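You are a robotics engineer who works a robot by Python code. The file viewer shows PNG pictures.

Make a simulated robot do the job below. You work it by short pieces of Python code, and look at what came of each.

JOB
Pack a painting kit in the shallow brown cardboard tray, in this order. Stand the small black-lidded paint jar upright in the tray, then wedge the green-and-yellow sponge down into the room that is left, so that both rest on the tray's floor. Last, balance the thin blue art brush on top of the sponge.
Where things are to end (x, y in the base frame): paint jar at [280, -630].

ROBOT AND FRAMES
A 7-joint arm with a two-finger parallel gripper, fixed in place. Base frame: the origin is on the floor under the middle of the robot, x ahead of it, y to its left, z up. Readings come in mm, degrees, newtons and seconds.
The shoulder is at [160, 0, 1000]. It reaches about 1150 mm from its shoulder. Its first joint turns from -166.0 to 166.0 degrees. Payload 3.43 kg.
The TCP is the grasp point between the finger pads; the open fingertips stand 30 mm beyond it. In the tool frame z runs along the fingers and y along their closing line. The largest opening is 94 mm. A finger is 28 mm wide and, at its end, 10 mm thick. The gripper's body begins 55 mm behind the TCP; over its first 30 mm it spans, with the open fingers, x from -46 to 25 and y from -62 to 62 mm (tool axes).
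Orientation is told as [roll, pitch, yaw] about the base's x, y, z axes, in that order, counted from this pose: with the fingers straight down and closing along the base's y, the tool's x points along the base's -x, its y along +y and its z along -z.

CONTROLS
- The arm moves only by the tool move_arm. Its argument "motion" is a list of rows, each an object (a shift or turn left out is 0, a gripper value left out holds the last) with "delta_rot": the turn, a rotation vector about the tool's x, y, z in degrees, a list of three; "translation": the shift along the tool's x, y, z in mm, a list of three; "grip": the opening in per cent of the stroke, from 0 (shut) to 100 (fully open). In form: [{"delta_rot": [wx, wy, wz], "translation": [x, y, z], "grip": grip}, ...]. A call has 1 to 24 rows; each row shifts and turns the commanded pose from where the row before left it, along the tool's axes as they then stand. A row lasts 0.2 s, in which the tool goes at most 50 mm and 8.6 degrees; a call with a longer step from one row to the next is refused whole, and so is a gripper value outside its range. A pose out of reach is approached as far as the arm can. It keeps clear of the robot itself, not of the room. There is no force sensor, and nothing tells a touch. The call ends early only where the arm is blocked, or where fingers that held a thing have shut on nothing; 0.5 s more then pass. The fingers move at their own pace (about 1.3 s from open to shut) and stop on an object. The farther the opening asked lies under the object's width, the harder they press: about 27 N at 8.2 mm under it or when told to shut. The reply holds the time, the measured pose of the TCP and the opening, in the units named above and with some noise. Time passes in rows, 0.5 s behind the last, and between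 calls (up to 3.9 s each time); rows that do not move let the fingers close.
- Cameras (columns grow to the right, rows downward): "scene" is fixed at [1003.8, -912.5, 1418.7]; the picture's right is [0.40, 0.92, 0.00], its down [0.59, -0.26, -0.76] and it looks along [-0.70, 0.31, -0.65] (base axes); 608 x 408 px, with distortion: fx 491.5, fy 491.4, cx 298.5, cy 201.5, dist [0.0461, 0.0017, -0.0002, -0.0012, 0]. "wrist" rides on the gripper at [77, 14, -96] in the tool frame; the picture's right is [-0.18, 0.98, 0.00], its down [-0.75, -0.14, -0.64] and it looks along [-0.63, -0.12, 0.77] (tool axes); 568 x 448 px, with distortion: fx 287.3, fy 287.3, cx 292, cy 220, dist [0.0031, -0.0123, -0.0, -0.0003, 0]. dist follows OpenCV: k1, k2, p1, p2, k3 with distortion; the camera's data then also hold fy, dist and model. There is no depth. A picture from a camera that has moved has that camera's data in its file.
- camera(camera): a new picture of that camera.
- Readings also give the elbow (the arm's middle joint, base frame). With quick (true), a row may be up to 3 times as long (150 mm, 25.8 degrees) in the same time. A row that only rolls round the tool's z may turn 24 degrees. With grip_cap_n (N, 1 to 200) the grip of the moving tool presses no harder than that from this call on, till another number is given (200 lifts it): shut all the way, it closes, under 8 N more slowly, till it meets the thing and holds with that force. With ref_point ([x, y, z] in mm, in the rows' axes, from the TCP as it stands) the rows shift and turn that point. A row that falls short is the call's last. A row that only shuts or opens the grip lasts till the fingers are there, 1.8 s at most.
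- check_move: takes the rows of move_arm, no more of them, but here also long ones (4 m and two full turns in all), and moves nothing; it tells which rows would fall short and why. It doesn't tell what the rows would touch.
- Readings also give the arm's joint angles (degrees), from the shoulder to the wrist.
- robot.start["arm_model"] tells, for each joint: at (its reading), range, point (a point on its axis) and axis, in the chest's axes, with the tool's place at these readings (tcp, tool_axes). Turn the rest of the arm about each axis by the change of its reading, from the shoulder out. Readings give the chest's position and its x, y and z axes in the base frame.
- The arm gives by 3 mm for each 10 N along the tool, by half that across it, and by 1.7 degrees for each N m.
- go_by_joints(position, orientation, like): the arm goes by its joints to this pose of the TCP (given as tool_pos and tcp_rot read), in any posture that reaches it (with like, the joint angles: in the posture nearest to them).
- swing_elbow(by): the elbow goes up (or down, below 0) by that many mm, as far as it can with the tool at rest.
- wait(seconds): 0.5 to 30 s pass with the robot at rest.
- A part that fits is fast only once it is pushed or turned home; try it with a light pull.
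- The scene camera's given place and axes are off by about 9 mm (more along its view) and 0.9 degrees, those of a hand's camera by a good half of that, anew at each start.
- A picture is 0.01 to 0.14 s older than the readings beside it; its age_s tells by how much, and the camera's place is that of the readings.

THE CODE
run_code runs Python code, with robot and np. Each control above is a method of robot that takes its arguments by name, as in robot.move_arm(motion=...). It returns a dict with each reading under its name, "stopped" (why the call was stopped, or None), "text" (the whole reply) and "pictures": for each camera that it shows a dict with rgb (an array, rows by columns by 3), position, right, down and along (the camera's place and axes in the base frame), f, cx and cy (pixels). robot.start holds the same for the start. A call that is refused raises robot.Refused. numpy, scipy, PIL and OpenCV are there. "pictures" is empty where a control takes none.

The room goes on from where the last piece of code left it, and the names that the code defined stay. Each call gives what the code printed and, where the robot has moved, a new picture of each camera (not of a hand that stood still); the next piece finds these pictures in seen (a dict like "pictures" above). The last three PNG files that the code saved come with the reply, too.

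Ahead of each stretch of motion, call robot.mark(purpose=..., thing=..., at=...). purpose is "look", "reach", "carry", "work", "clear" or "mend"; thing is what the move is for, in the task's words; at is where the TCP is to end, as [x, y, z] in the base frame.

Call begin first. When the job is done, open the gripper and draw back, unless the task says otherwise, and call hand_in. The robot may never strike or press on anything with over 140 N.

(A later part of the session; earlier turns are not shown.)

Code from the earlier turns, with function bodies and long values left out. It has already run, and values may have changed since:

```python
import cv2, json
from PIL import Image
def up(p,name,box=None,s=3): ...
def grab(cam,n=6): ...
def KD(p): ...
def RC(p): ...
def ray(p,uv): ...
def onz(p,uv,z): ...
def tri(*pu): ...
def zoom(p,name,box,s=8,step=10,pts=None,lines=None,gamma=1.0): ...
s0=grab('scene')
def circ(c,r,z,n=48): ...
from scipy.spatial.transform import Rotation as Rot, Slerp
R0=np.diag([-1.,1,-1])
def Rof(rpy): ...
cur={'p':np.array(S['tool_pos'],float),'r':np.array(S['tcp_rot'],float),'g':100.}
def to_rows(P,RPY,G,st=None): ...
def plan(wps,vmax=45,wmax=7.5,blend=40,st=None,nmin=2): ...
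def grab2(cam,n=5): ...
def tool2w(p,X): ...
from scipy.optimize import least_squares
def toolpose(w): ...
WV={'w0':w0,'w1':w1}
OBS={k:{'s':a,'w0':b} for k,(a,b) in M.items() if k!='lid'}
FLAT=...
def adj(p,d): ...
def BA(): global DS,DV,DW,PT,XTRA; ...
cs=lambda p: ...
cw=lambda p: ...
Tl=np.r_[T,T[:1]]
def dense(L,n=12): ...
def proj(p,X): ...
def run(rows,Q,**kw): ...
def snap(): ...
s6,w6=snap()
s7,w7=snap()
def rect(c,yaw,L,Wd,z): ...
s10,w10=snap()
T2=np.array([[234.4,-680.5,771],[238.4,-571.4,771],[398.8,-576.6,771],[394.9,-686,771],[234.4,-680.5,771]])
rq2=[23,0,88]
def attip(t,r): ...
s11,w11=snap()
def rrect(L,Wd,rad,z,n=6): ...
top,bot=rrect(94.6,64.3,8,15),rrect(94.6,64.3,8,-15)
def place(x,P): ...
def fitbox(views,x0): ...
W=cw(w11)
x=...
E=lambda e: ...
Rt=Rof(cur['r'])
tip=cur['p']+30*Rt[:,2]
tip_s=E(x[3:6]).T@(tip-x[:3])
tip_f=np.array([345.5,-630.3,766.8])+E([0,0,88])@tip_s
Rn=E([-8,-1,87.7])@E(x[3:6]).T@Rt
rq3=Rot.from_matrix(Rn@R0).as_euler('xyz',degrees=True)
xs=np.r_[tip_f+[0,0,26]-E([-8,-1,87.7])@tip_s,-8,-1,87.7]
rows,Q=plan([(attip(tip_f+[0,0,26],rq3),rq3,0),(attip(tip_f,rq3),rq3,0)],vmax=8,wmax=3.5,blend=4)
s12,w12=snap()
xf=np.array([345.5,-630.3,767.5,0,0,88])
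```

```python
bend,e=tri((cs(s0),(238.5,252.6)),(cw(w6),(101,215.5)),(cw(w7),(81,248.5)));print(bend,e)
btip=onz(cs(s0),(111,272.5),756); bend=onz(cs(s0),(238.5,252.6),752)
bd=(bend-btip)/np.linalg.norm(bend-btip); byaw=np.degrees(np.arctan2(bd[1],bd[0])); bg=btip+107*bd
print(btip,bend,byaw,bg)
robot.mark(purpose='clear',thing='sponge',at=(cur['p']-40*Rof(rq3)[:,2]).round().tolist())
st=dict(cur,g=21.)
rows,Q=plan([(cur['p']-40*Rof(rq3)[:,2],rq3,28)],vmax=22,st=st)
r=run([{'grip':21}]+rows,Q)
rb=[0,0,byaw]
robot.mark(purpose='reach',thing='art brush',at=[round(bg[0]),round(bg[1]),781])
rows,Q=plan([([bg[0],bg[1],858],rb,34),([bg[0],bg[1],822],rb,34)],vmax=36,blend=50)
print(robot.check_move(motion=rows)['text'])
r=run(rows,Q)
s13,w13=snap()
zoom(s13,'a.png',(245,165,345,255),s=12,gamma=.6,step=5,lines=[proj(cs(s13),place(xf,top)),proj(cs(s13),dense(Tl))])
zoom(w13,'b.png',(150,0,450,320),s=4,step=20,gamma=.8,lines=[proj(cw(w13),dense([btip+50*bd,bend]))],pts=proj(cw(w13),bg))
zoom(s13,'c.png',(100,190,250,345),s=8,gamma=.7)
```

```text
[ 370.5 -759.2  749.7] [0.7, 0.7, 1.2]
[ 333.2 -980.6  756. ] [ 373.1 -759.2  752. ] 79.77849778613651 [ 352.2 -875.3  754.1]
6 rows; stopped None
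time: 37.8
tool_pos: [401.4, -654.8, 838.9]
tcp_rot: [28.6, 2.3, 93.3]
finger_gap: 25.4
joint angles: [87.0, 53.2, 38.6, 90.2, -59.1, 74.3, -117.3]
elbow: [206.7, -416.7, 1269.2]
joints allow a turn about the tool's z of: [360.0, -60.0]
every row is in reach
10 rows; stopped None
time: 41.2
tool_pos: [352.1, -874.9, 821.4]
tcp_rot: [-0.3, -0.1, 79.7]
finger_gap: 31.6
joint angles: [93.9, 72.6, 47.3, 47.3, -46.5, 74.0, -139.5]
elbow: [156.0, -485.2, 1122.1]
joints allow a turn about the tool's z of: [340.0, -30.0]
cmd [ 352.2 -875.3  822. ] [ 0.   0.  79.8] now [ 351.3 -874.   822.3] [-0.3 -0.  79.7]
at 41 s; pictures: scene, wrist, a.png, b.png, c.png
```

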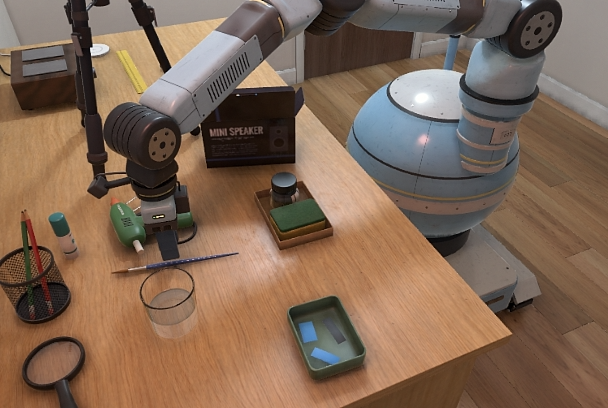

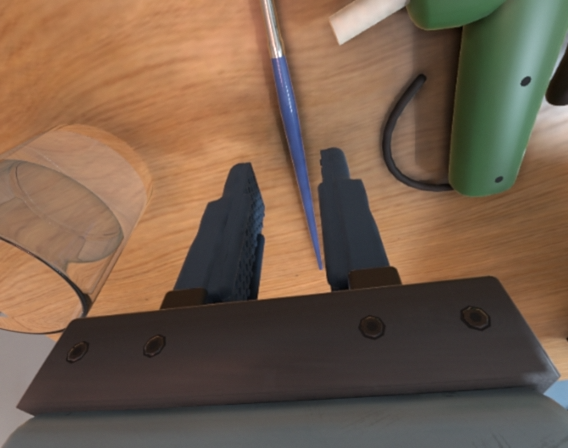

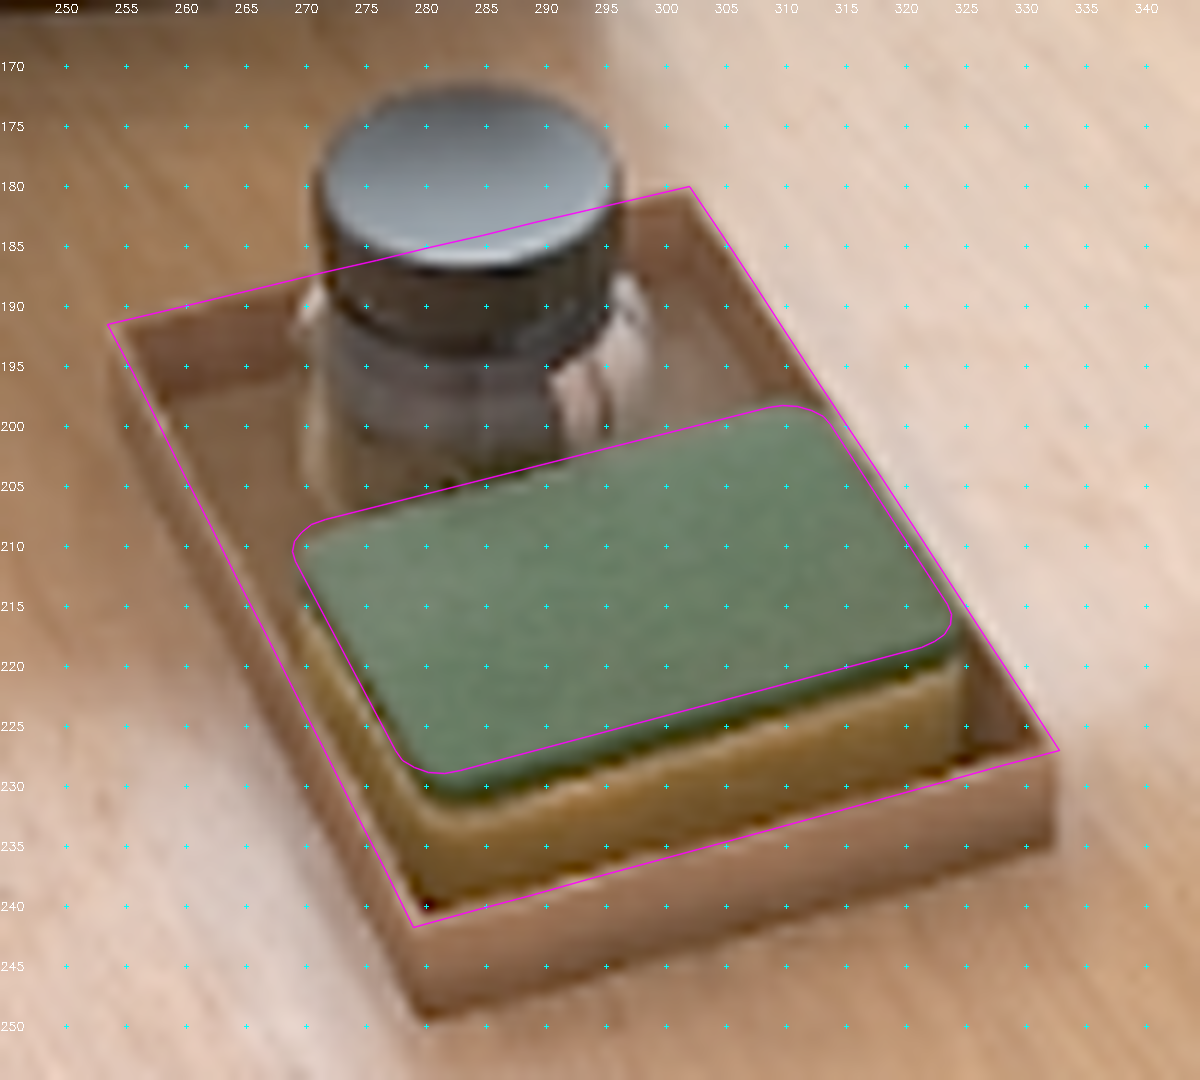

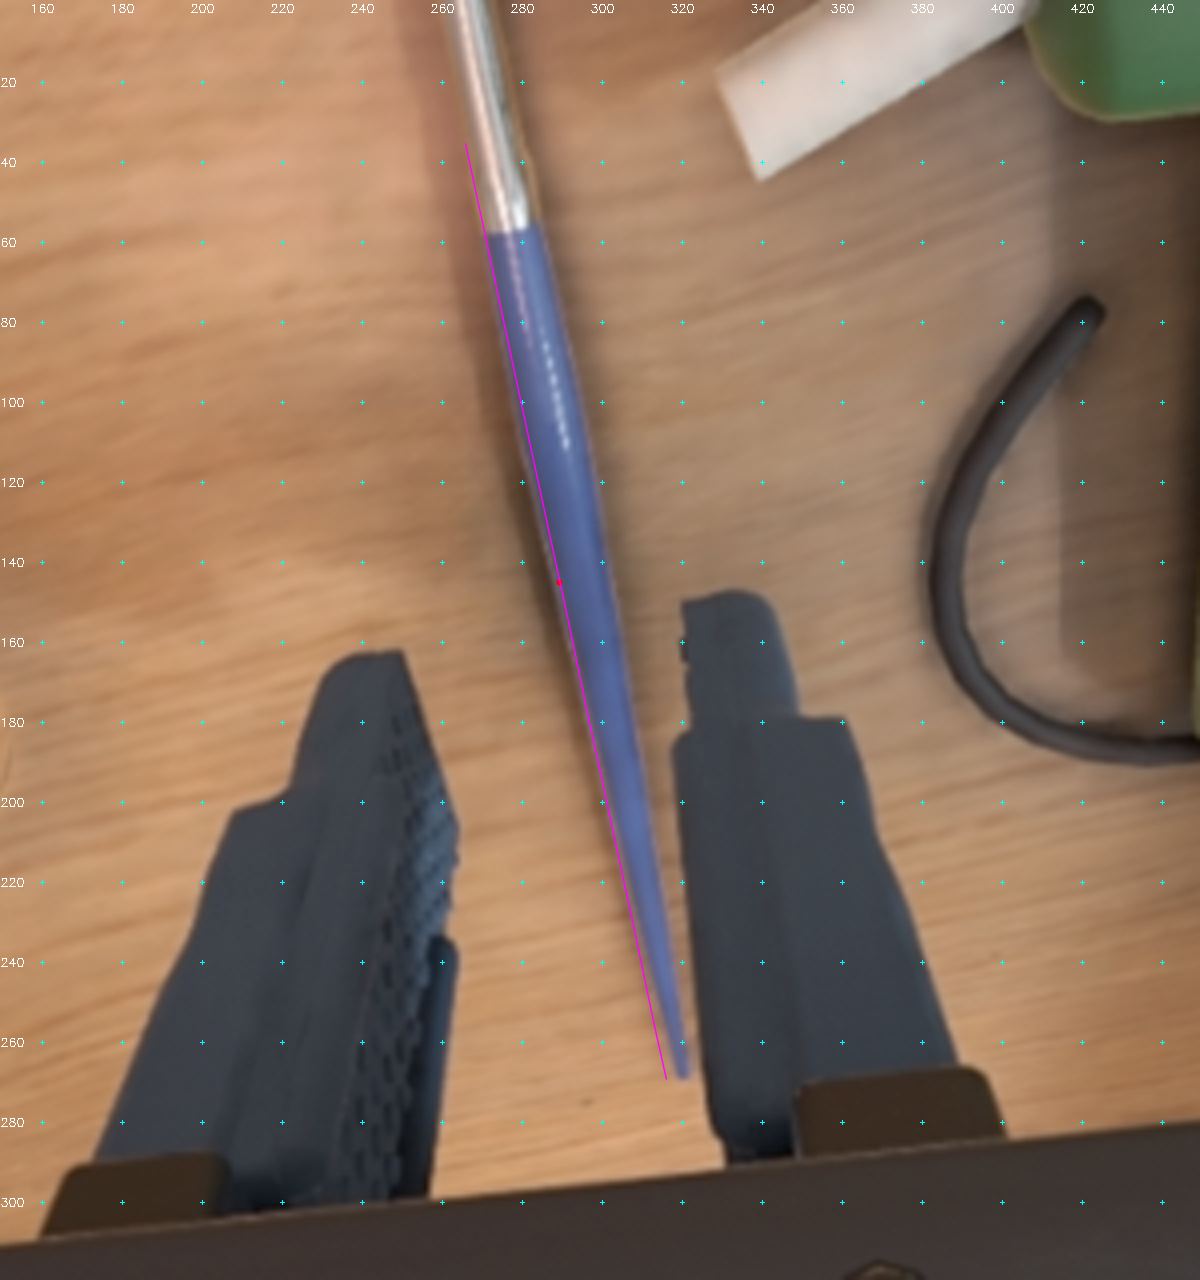

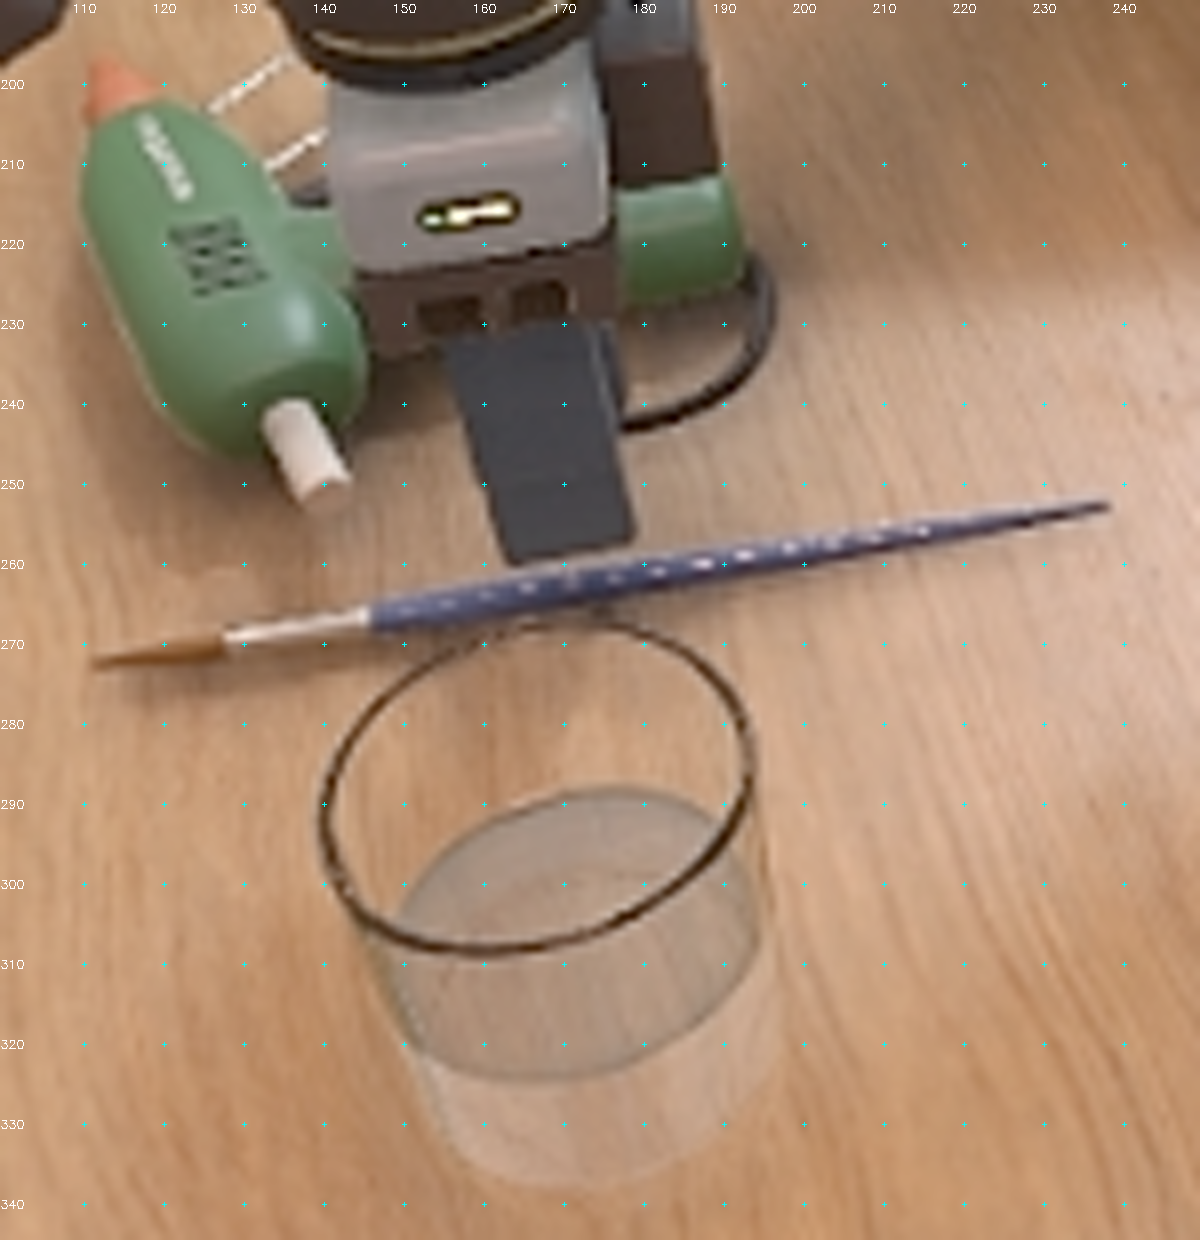

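```python
WV.update(w6=w6,w7=w7,w10=w10,w11=w11,w12=w12,w13=w13)
OBS['trayD']={'s':(253.2,191.5),'w6':(174,53),'w7':(153.7,88.5),'w10':(511,53.5)}
OBS['trayC']={'s':(302,179.8),'w6':(419.5,100.5),'w7':(443.3,139.5)}
OBS['trayDb']={'w6':(185.7,35),'w7':(169.7,63),'w12':(444,67.5)}
OBS['trayA']['w10']=(199.5,113)
OBS['trayAb']={'s':(279.5,249.7),'w10':(207.5,99),'w11':(206,113.5),'w12':(209.7,130)}
OBS['bend']={'s':(238.5,252.6),'w6':(101,215.5),'w7':(81,248.5),'w13':(320.3,269)}
OBS['bfer']={'s':(145.7,266.6),'w13':(277.3,56.3)}
OBS['glue']={'s':(140.2,251.2),'w13':(334,31)}
OBS['cord']={'s':(158.8,238.8),'w13':(422,76)}
FLAT[2]=['tablecorner','trayBb','trayDb','trayAb'];FLAT[3]=['trayA','trayB','trayC','trayD']
BA()
W=cw(adj(w13,DV['w13']));print(DV['w13'])
for a,b in (((270.7,58),(284,55)),((278.7,101),(295,98)),((287.3,141),(302,139)),((297,181),(308.7,179)),((306.7,221),(314.7,220))):
    A,B=onz(W,a,753.5),onz(W,b,753.5);print((A+B)/2,np.linalg.norm(A-B))
# glass rim
def gres(x): return [np.linalg.norm(onz(p,u,x[2])[:2]-x[:2])-x[3] for p,u in [(cs(s0),u) for u in [(139.7,293),(193.3,283),(171,267.5),(160,308.5)]]+[(W,u) for u in [(2,238),(50,265),(86,300),(40,333)]]]
print('glass',least_squares(gres,[469,-899,825,41]).x)
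```

```text
s {'sp2': [0.8, 0.1]}
w0 {}
w1 {}
w6 {}
w7 {}
w10 {}
w11 {}
w12 {}
w13 {}
FW [ 0.  -0.4  0.3  1.1  0.4  0.2 -0.2 -0.5]
FS w1 [-0.9  0.3];FS w1 [0.4 0.3];FS w0 [-0.   0.3];FS w0 [-1.1 -0.7];FS w0 [-0.2  0.6];FS w0 [1.1 0.1];
cost 24.202981281995708 DS [-0.34, 1.81, 2.71, -0.16, 0.12, 0.16] DW [2.45, -1.09, 3.47, 0.04, 0.56, 0.35] lid [ 610.5 -840.   811.6   25.1   48.2] [0.6 0.6 0.8 0.3 0.3]
tablecorner [ 709.4 -415.1  749.2]; trayA [ 392.7 -685.6  770.8]; trayB [ 396.8 -576.5  770.8]; trayBb [ 397.9 -576.4  749.3]; b1 [ 560.8 -720.2  753.4]; b2 [ 565.2 -698.1  753.1]; b3 [ 600.9 -705.   753.3]; b4 [ 597.6 -727.2  753.3]; c1 [ 610.6 -713.7  753.2]; c2 [ 621.4 -726.4  753.3]; d1 [ 620.8 -678.9  753.3]; sp1 [ 479.6 -485.2  779.9]; sp2 [ 503.1 -545.7  779.8]; sp3 [ 592.9 -512.8  779.9]; sp4 [ 569.1 -452.4  779.9]; c3 [ 643.1 -686.5  753.3]; c4 [ 654.2 -698.9  753.3]; dot [ 586.8 -821.1  763.3]; trayD [ 234.5 -680.3  770.9]; trayC [ 238.4 -571.1  770.8]; trayDb [ 234.8 -680.3  749.3]; trayAb [ 393.2 -686.   749.3]; bend [ 369.7 -758.6  750.7]; bfer [ 340.6 -922.1  754.6]; glue [ 312.5 -924.3  768.3]; cord [ 274.1 -886.4  750.6]; [-0.2 -0.5 -0.  -0.1  0.   0. ]
[ 340.8 -921.8  753.5] 6.770804652508922
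[ 344.  -901.   753.5] 8.986309440747284
[ 348.2 -877.9  753.5] 8.803185817678546
[ 353.  -850.1  753.5] 7.781179766349648
[ 359.3 -815.5  753.5] 5.894908400048992
glass [ 481.3 -899.4  840.7   39.3]
at 41 s; pictures: none, as the robot has not moved
```

```python
rb=[0.2,0,80.0]
gb=np.array([348.6,-878.2,780.2])
robot.mark(purpose='reach',thing='art brush',at=gb.round().tolist())
rows,Q=plan([(gb,rb,25)],vmax=16)
rows+=[{'grip':0}]
r=run(rows,Q,grip_cap_n=16)
s14,w14=snap()
zoom(s14,'a.png',(100,215,250,315),s=9,gamma=.7)
zoom(w14,'b.png',(200,60,380,310),s=5,step=20,gamma=.6)
```

```text
7 rows; stopped None
time: 43.7
tool_pos: [348.2, -878.5, 780.7]
tcp_rot: [0.3, -0.3, 79.7]
finger_gap: 7.8
joint angles: [93.1, 75.4, 45.7, 46.0, -46.9, 72.3, -140.0]
elbow: [163.0, -490.7, 1094.3]
joints allow a turn about the tool's z of: [340.0, -30.0]
cmd [ 348.6 -878.2  780.2] [ 0.2  0.  80. ] now [ 348.4 -876.3  780.3] [ 0.3 -0.1 79.7]
at 44 s; pictures: scene, wrist, a.png, b.png
```

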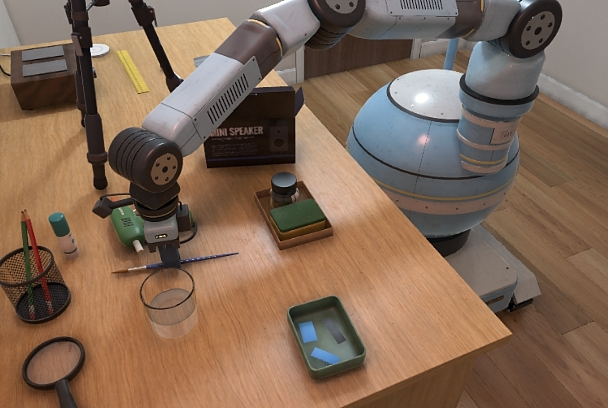

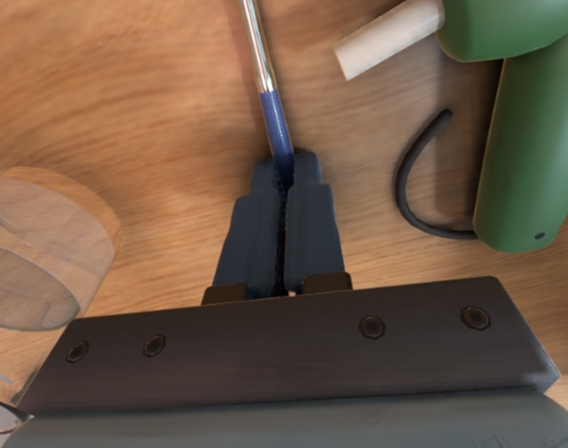

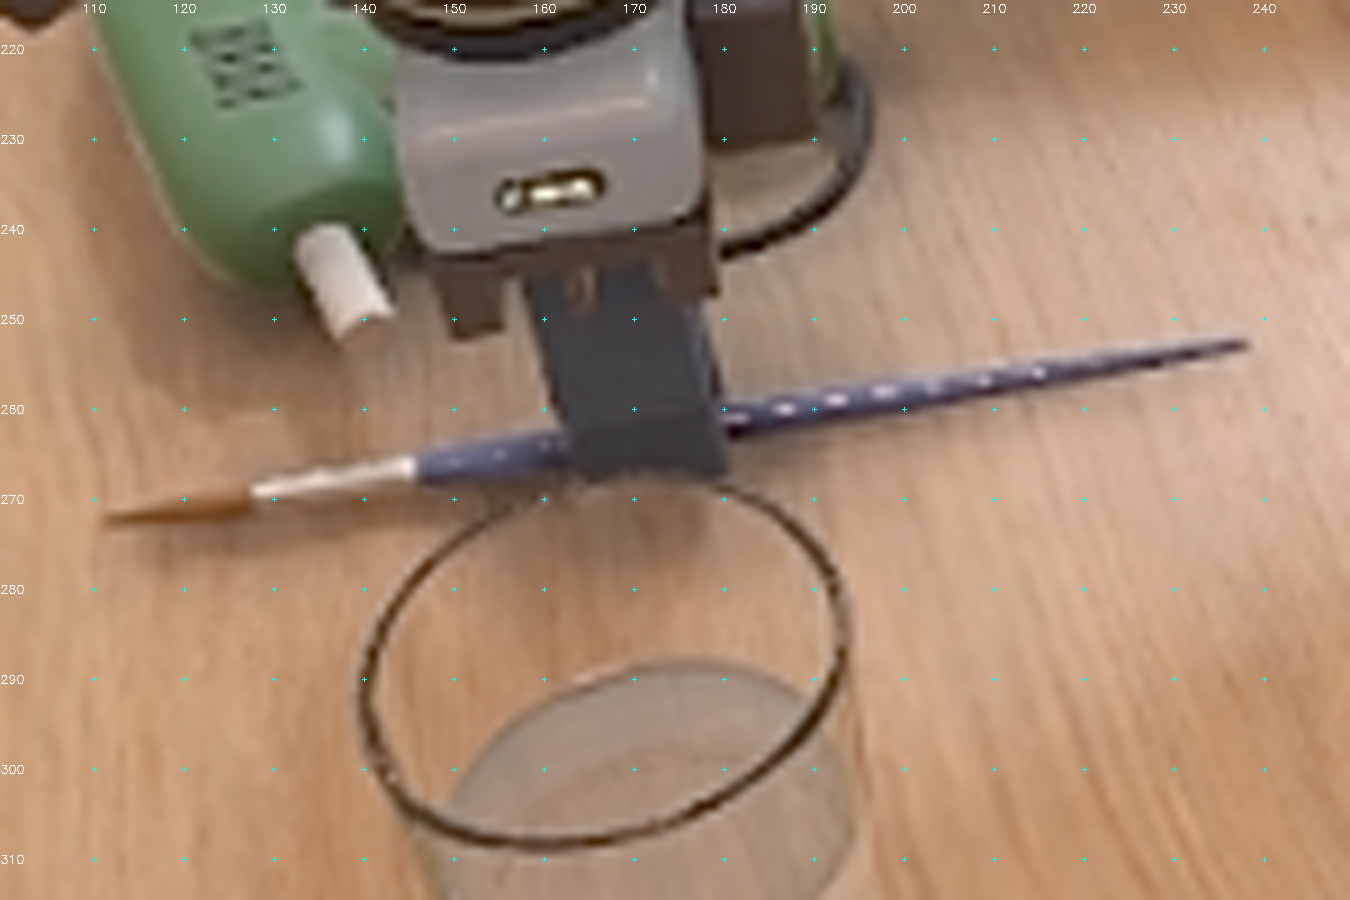

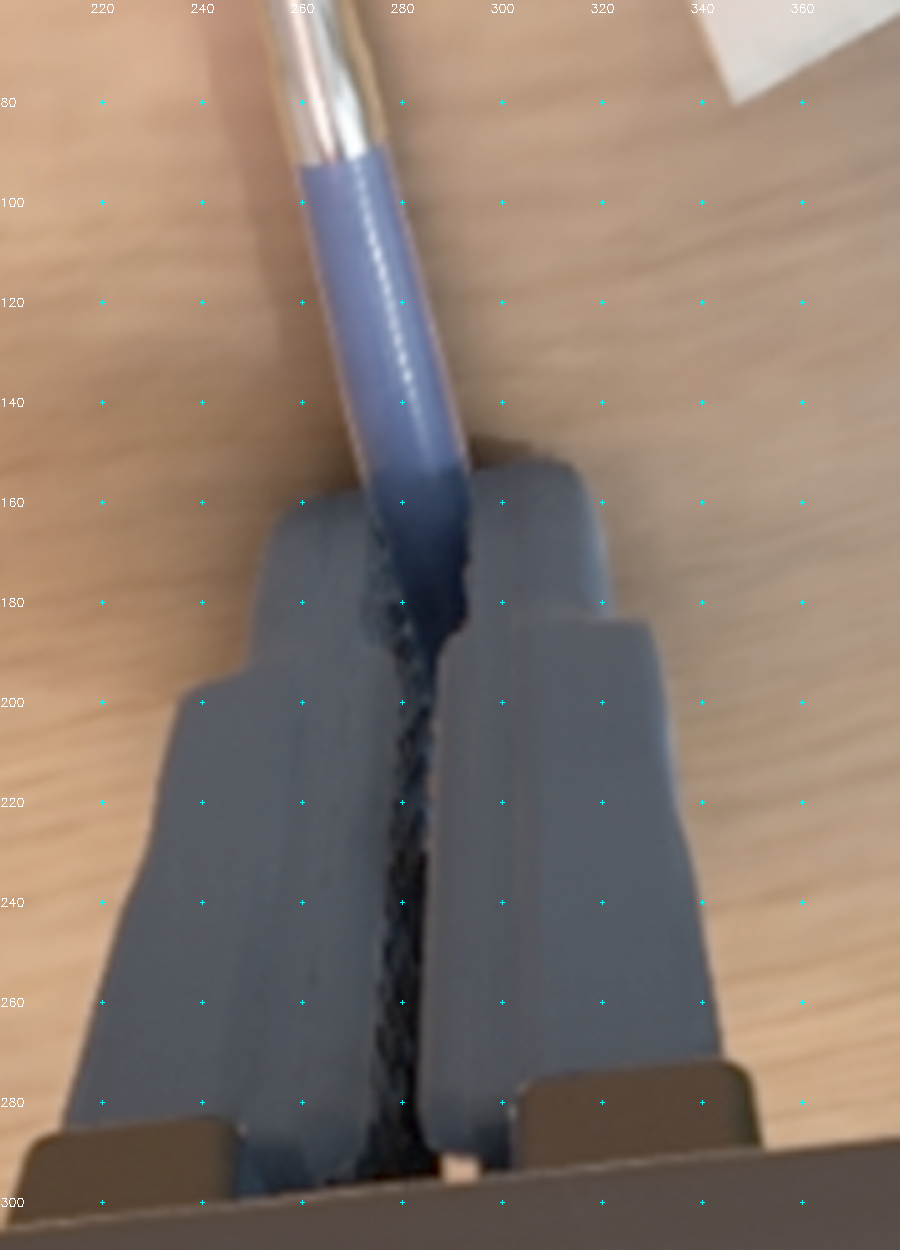

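```python
rb2=[0,0,88.5]
pb=np.array([346.5,-631.5,812.5])
robot.mark(purpose='carry',thing='art brush',at=pb.round().tolist())
rows,Q=plan([(gb+[0,0,60],rb,0),(pb+[0,0,30],rb2,0),(pb+[0,0,13],rb2,0)],vmax=24,blend=30)
print(robot.check_move(motion=rows)['text'])
r=run(rows,Q)
s15,w15=snap()
xf=np.array([346.5,-630.3,766.8,0,0,88.5])
zoom(s15,'a.png',(225,150,375,260),s=9,gamma=.6,step=10,lines=[proj(cs(s15),place(xf,top))])
zoom(w15,'b.png',(160,40,460,310),s=5,step=10,gamma=.7,lines=[proj(cw(w15),place(xf,top))])
```

```text
every row is in reach
16 rows; stopped None
time: 47.2
tool_pos: [346.4, -629.9, 825.7]
tcp_rot: [-0.2, -0.3, 88.6]
finger_gap: 7.8
joint angles: [108.1, 52.0, 50.2, 102.1, -50.2, 51.5, -123.3]
elbow: [62.5, -396.3, 1285.4]
joints allow a turn about the tool's z of: [360.0, -60.0]
cmd [ 346.5 -631.5  825.5] [ 0.   0.  88.5] now [ 345.9 -630.3  825.3] [-0.2 -0.3 88.5]
at 50 s; pictures: scene, wrist, a.png, b.png
```

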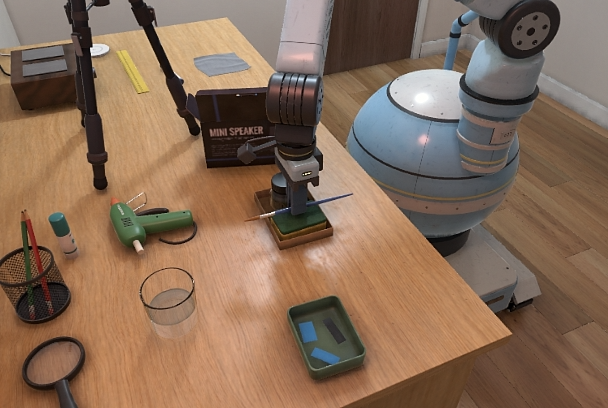

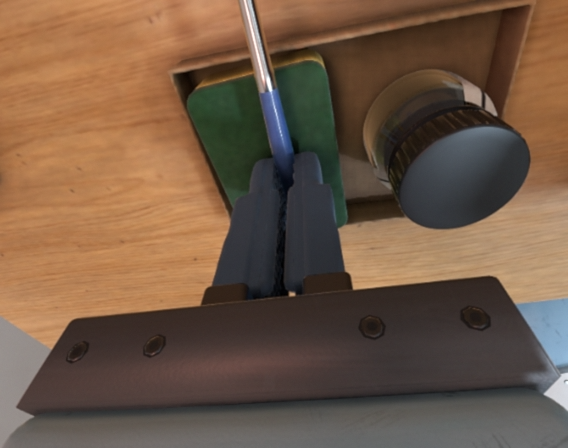

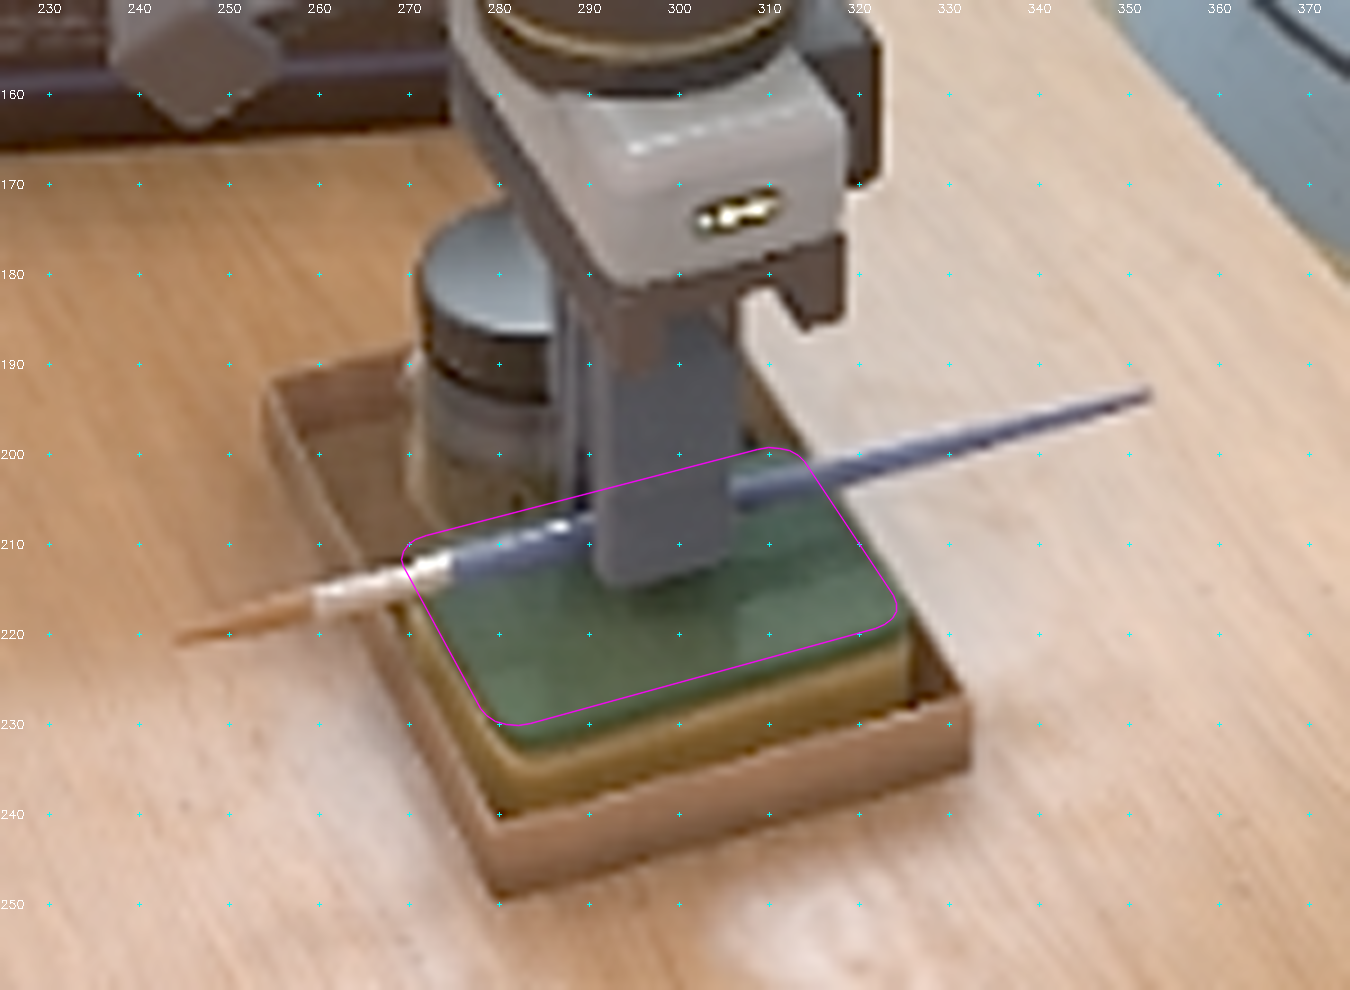

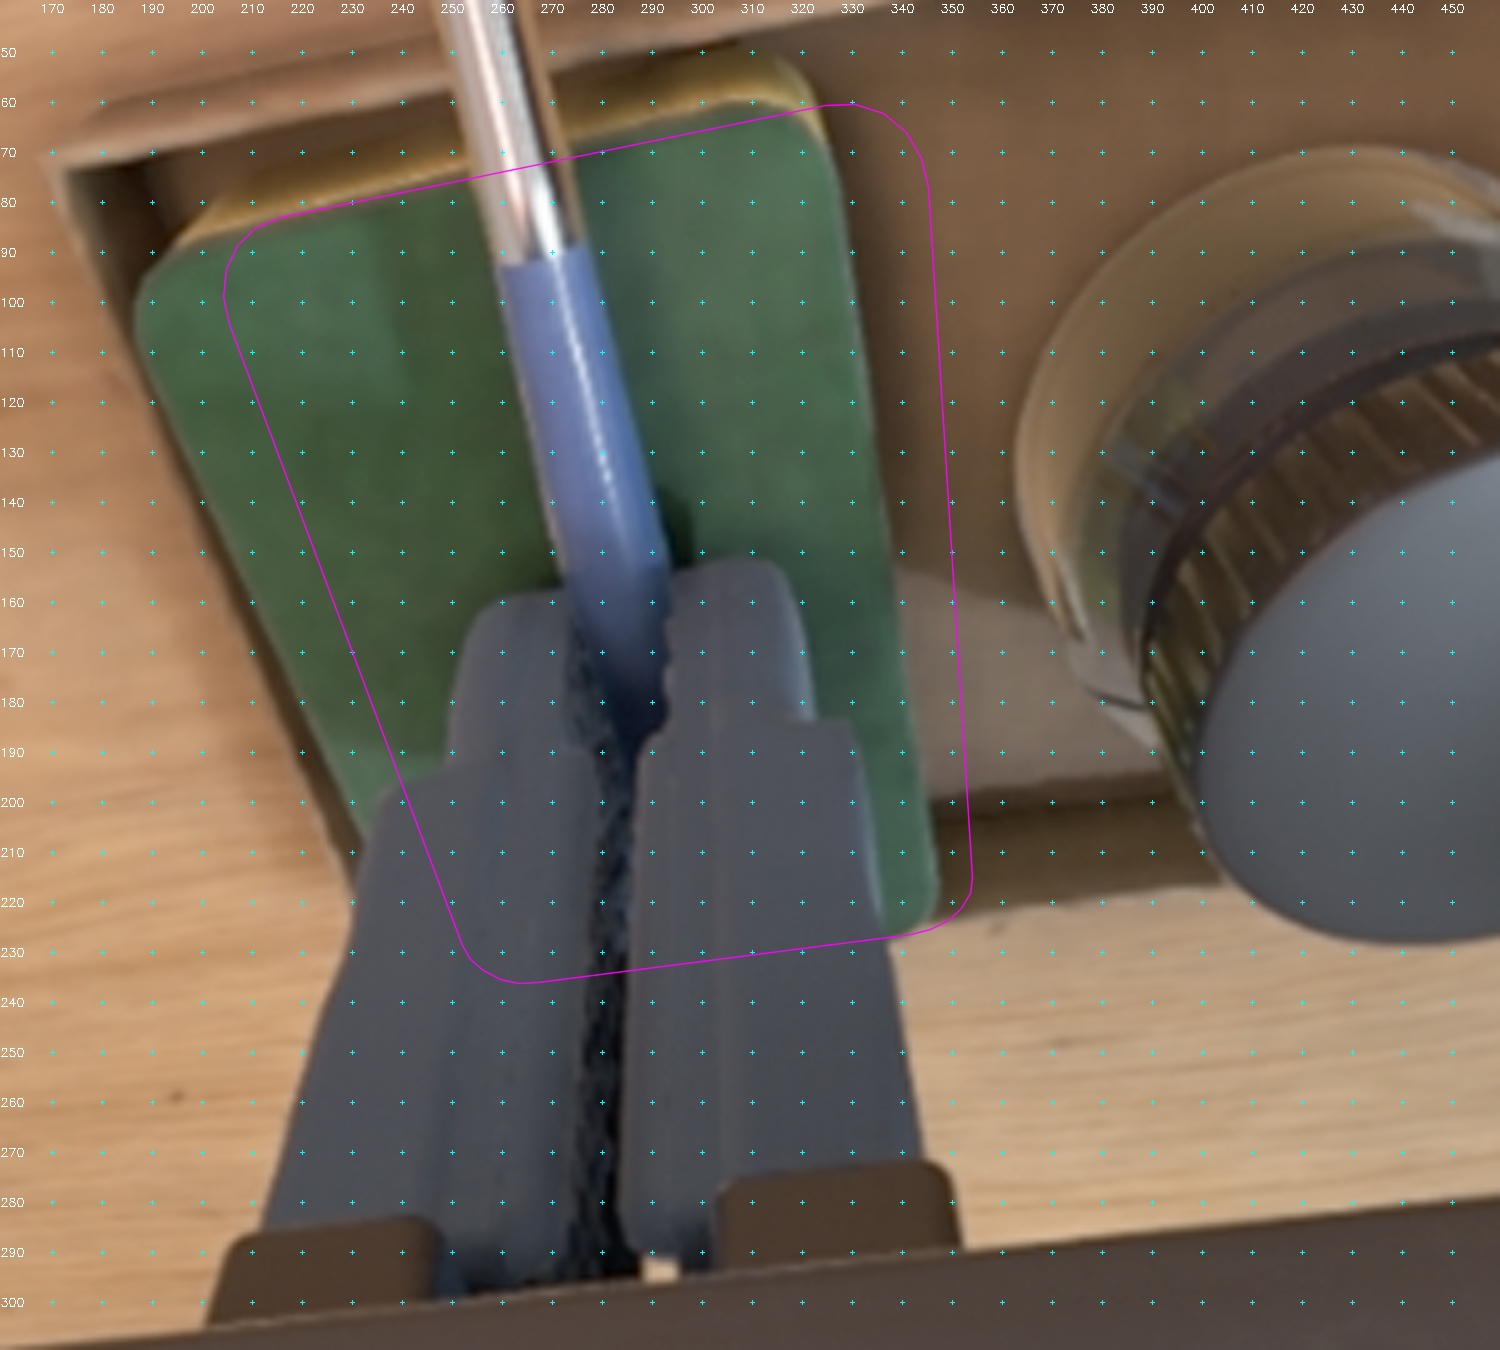

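```python
W=cw(w15)
print([onz(W,u,770.8) for u in [(168,71),(172.3,73.8)]])
def topfit(views,x0,free):
    x0=np.array(x0,float)
    def res(v):
        x=x0.copy();x[free]=v;r=[]
        for p,us,sg in views:
            h=cv2.convexHull(proj(p,place(x,top)).astype(np.float32))
            r+=[cv2.pointPolygonTest(h,(float(u[0]),float(u[1])),True)/sg for u in us]
        return np.array(r)
    s=least_squares(res,x0[free],diff_step=1e-3,jac='3-point');x=x0.copy();x[free]=s.x;print(x,np.round(s.fun,1));return x
wp=[(187.5,110),(205,150),(231.5,205),(327,75),(337,145),(347,213),(338,227)]
sp=[(272,209.6),(308,199.8),(320,208),(324.5,215)]
xg=topfit([(W,wp,1),(cs(s15),sp,.6)],[353,-630,767,0,0,91],[0,1,2,5])
ims=[]
for s in (s13,s14,s15):
    zoom(s,'t.png',(262,192,338,252),s=9,gamma=.6,step=10,lines=[proj(cs(s),place(xg,top))]);ims.append(np.array(Image.open('t.png')))
Image.fromarray(np.hstack(ims)).save('a.png')
zoom(w15,'b.png',(160,40,460,310),s=5,step=10,gamma=.7,lines=[proj(W,place(xg,k)) for k in (top,bot)])
```

```text
[array([ 392.8, -685.6,  770.8]), array([ 391.3, -684. ,  770.8])]
[ 352.5 -631.7  770.8    0.     0.    91.1] [ 0.3 -0.6  0.2 -0.1  0.2 -0.1  1.  -0.9  0.4 -1.3 -0.3]
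at 50 s; pictures: t.png, b.png
```

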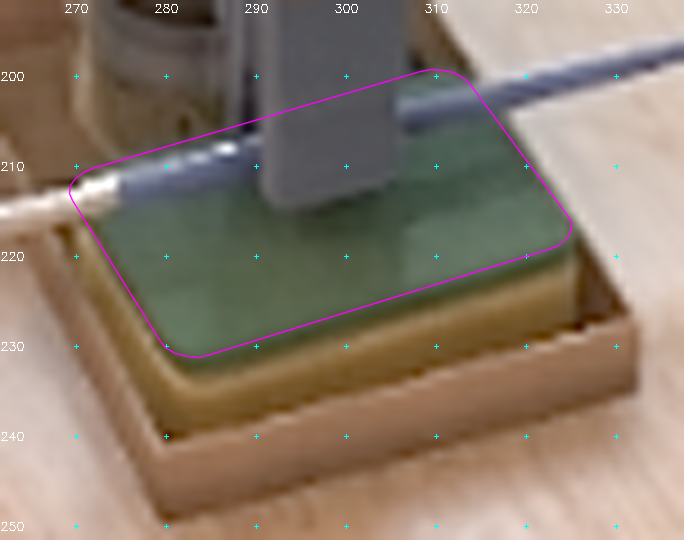

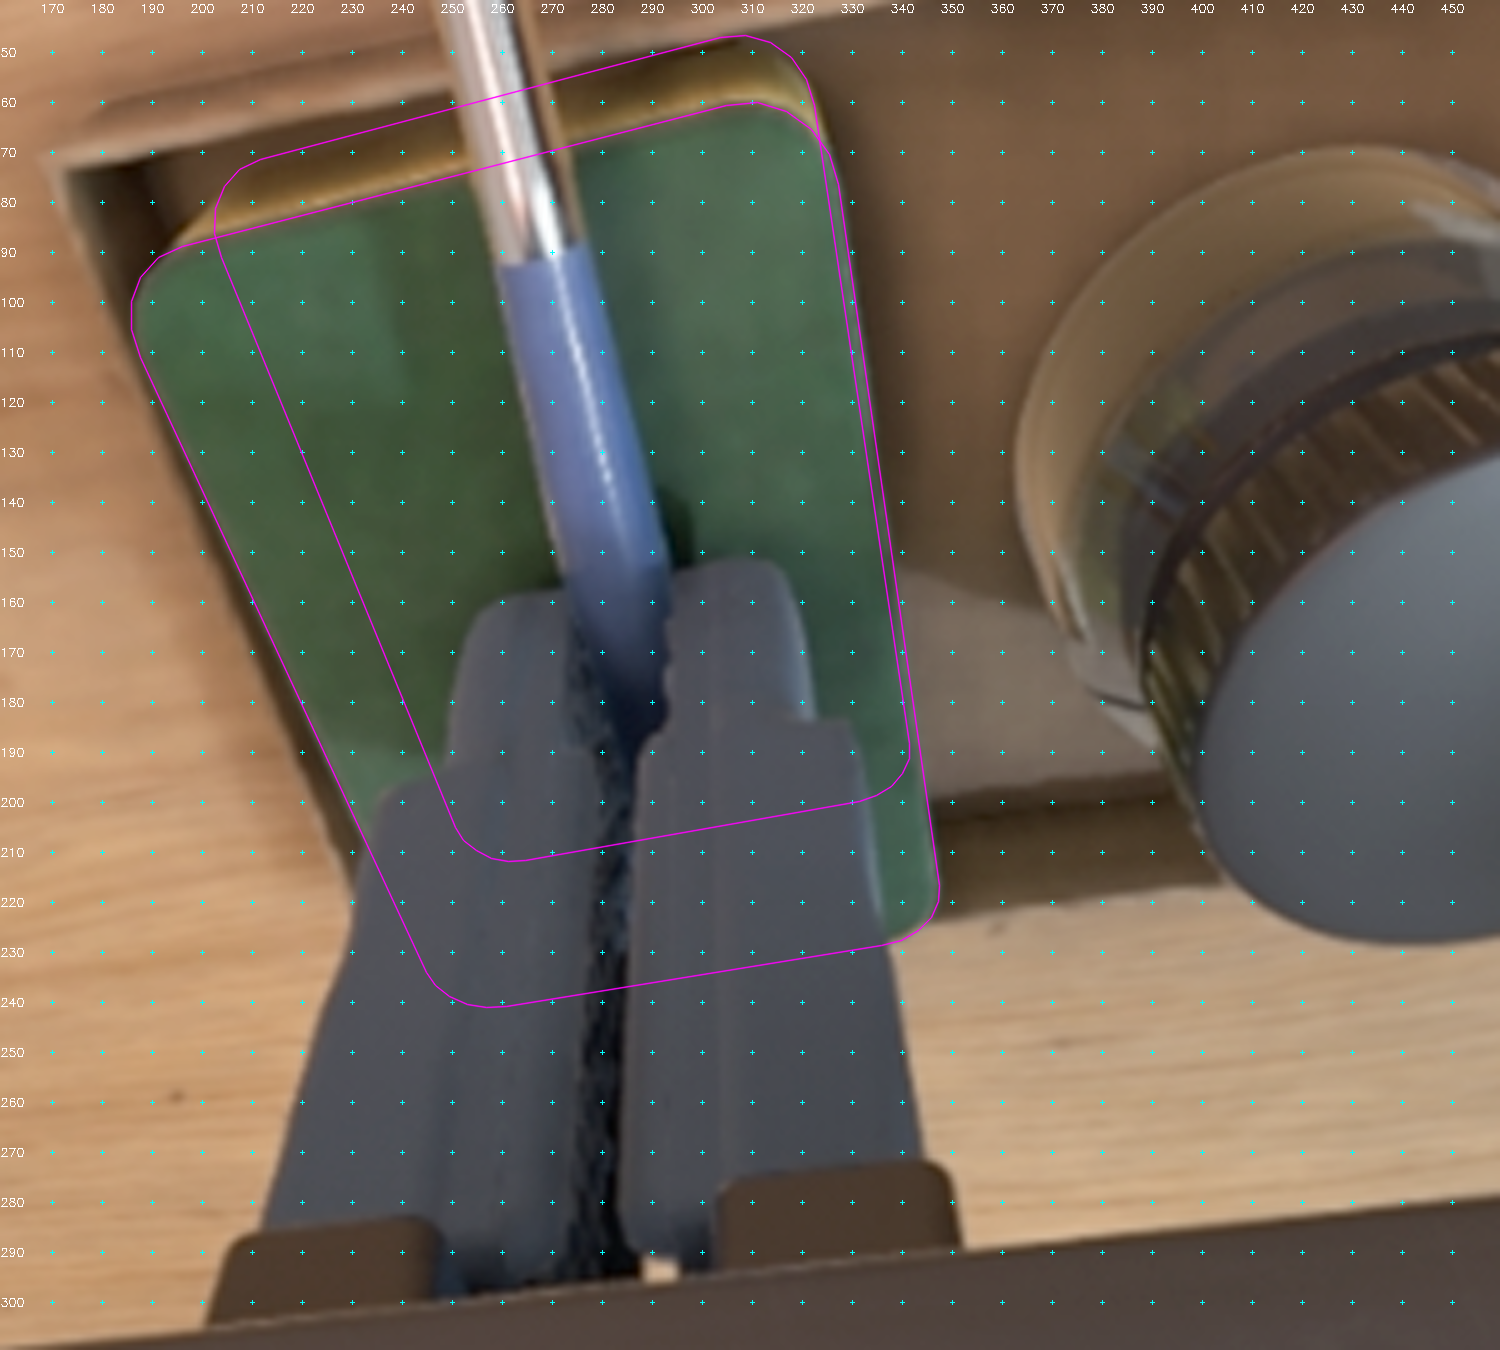

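```python
Image.fromarray(np.hstack(ims)).save('cmp.png')
def ybound(s,col):
    im=s['rgb'].astype(float);d=(im[:,col,0]-im[:,col,1])/(im[:,col,0]+im[:,col,1]+1)
    for v in range(214,240):
        if d[v]<0.03<=d[v+1] and d[v-2]<0: out=v+(0.03-d[v])/(d[v+1]-d[v])
    return round(out,2)
for s in (s13,s14,s15): print([ybound(s,c_) for c_ in (285,295,305,315,321)])
```

```text
[np.float64(230.59), np.float64(227.45), np.float64(224.52), np.float64(221.66), np.float64(219.93)]
[np.float64(230.64), np.float64(227.48), np.float64(224.58), np.float64(221.66), np.float64(220.1)]
[np.float64(232.24), np.float64(229.36), np.float64(226.12), np.float64(223.41), np.float64(221.56)]
at 50 s; pictures: none, as the robot has not moved
```

```python
Image.fromarray(np.hstack(ims[1:])).save('a.png')
s15b=grab2('scene');w15b=grab2('wrist')
print([ybound(s15b,c_) for c_ in (285,295,305,315,321)])
print([ybound(seen['scene'],c_) for c_ in (285,295,305,315,321)])
zoom(w15b,'b.png',(160,40,460,310),s=5,step=10,gamma=.7,lines=[proj(W,place(xg,k)) for k in (top,bot)])
d=np.abs(s15['rgb'].astype(int)-s14['rgb']).clip(0,63)*4
Image.fromarray(cv2.resize(d.astype(np.uint8),None,fx=2.5,fy=2.5)).save('c.png')
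```

```text
[np.float64(232.89), np.float64(229.94), np.float64(226.43), np.float64(223.84), np.float64(221.97)]
[np.float64(232.87), np.float64(229.95), np.float64(226.5), np.float64(223.74), np.float64(221.88)]
at 50 s; pictures: a.png, b.png, c.png
```

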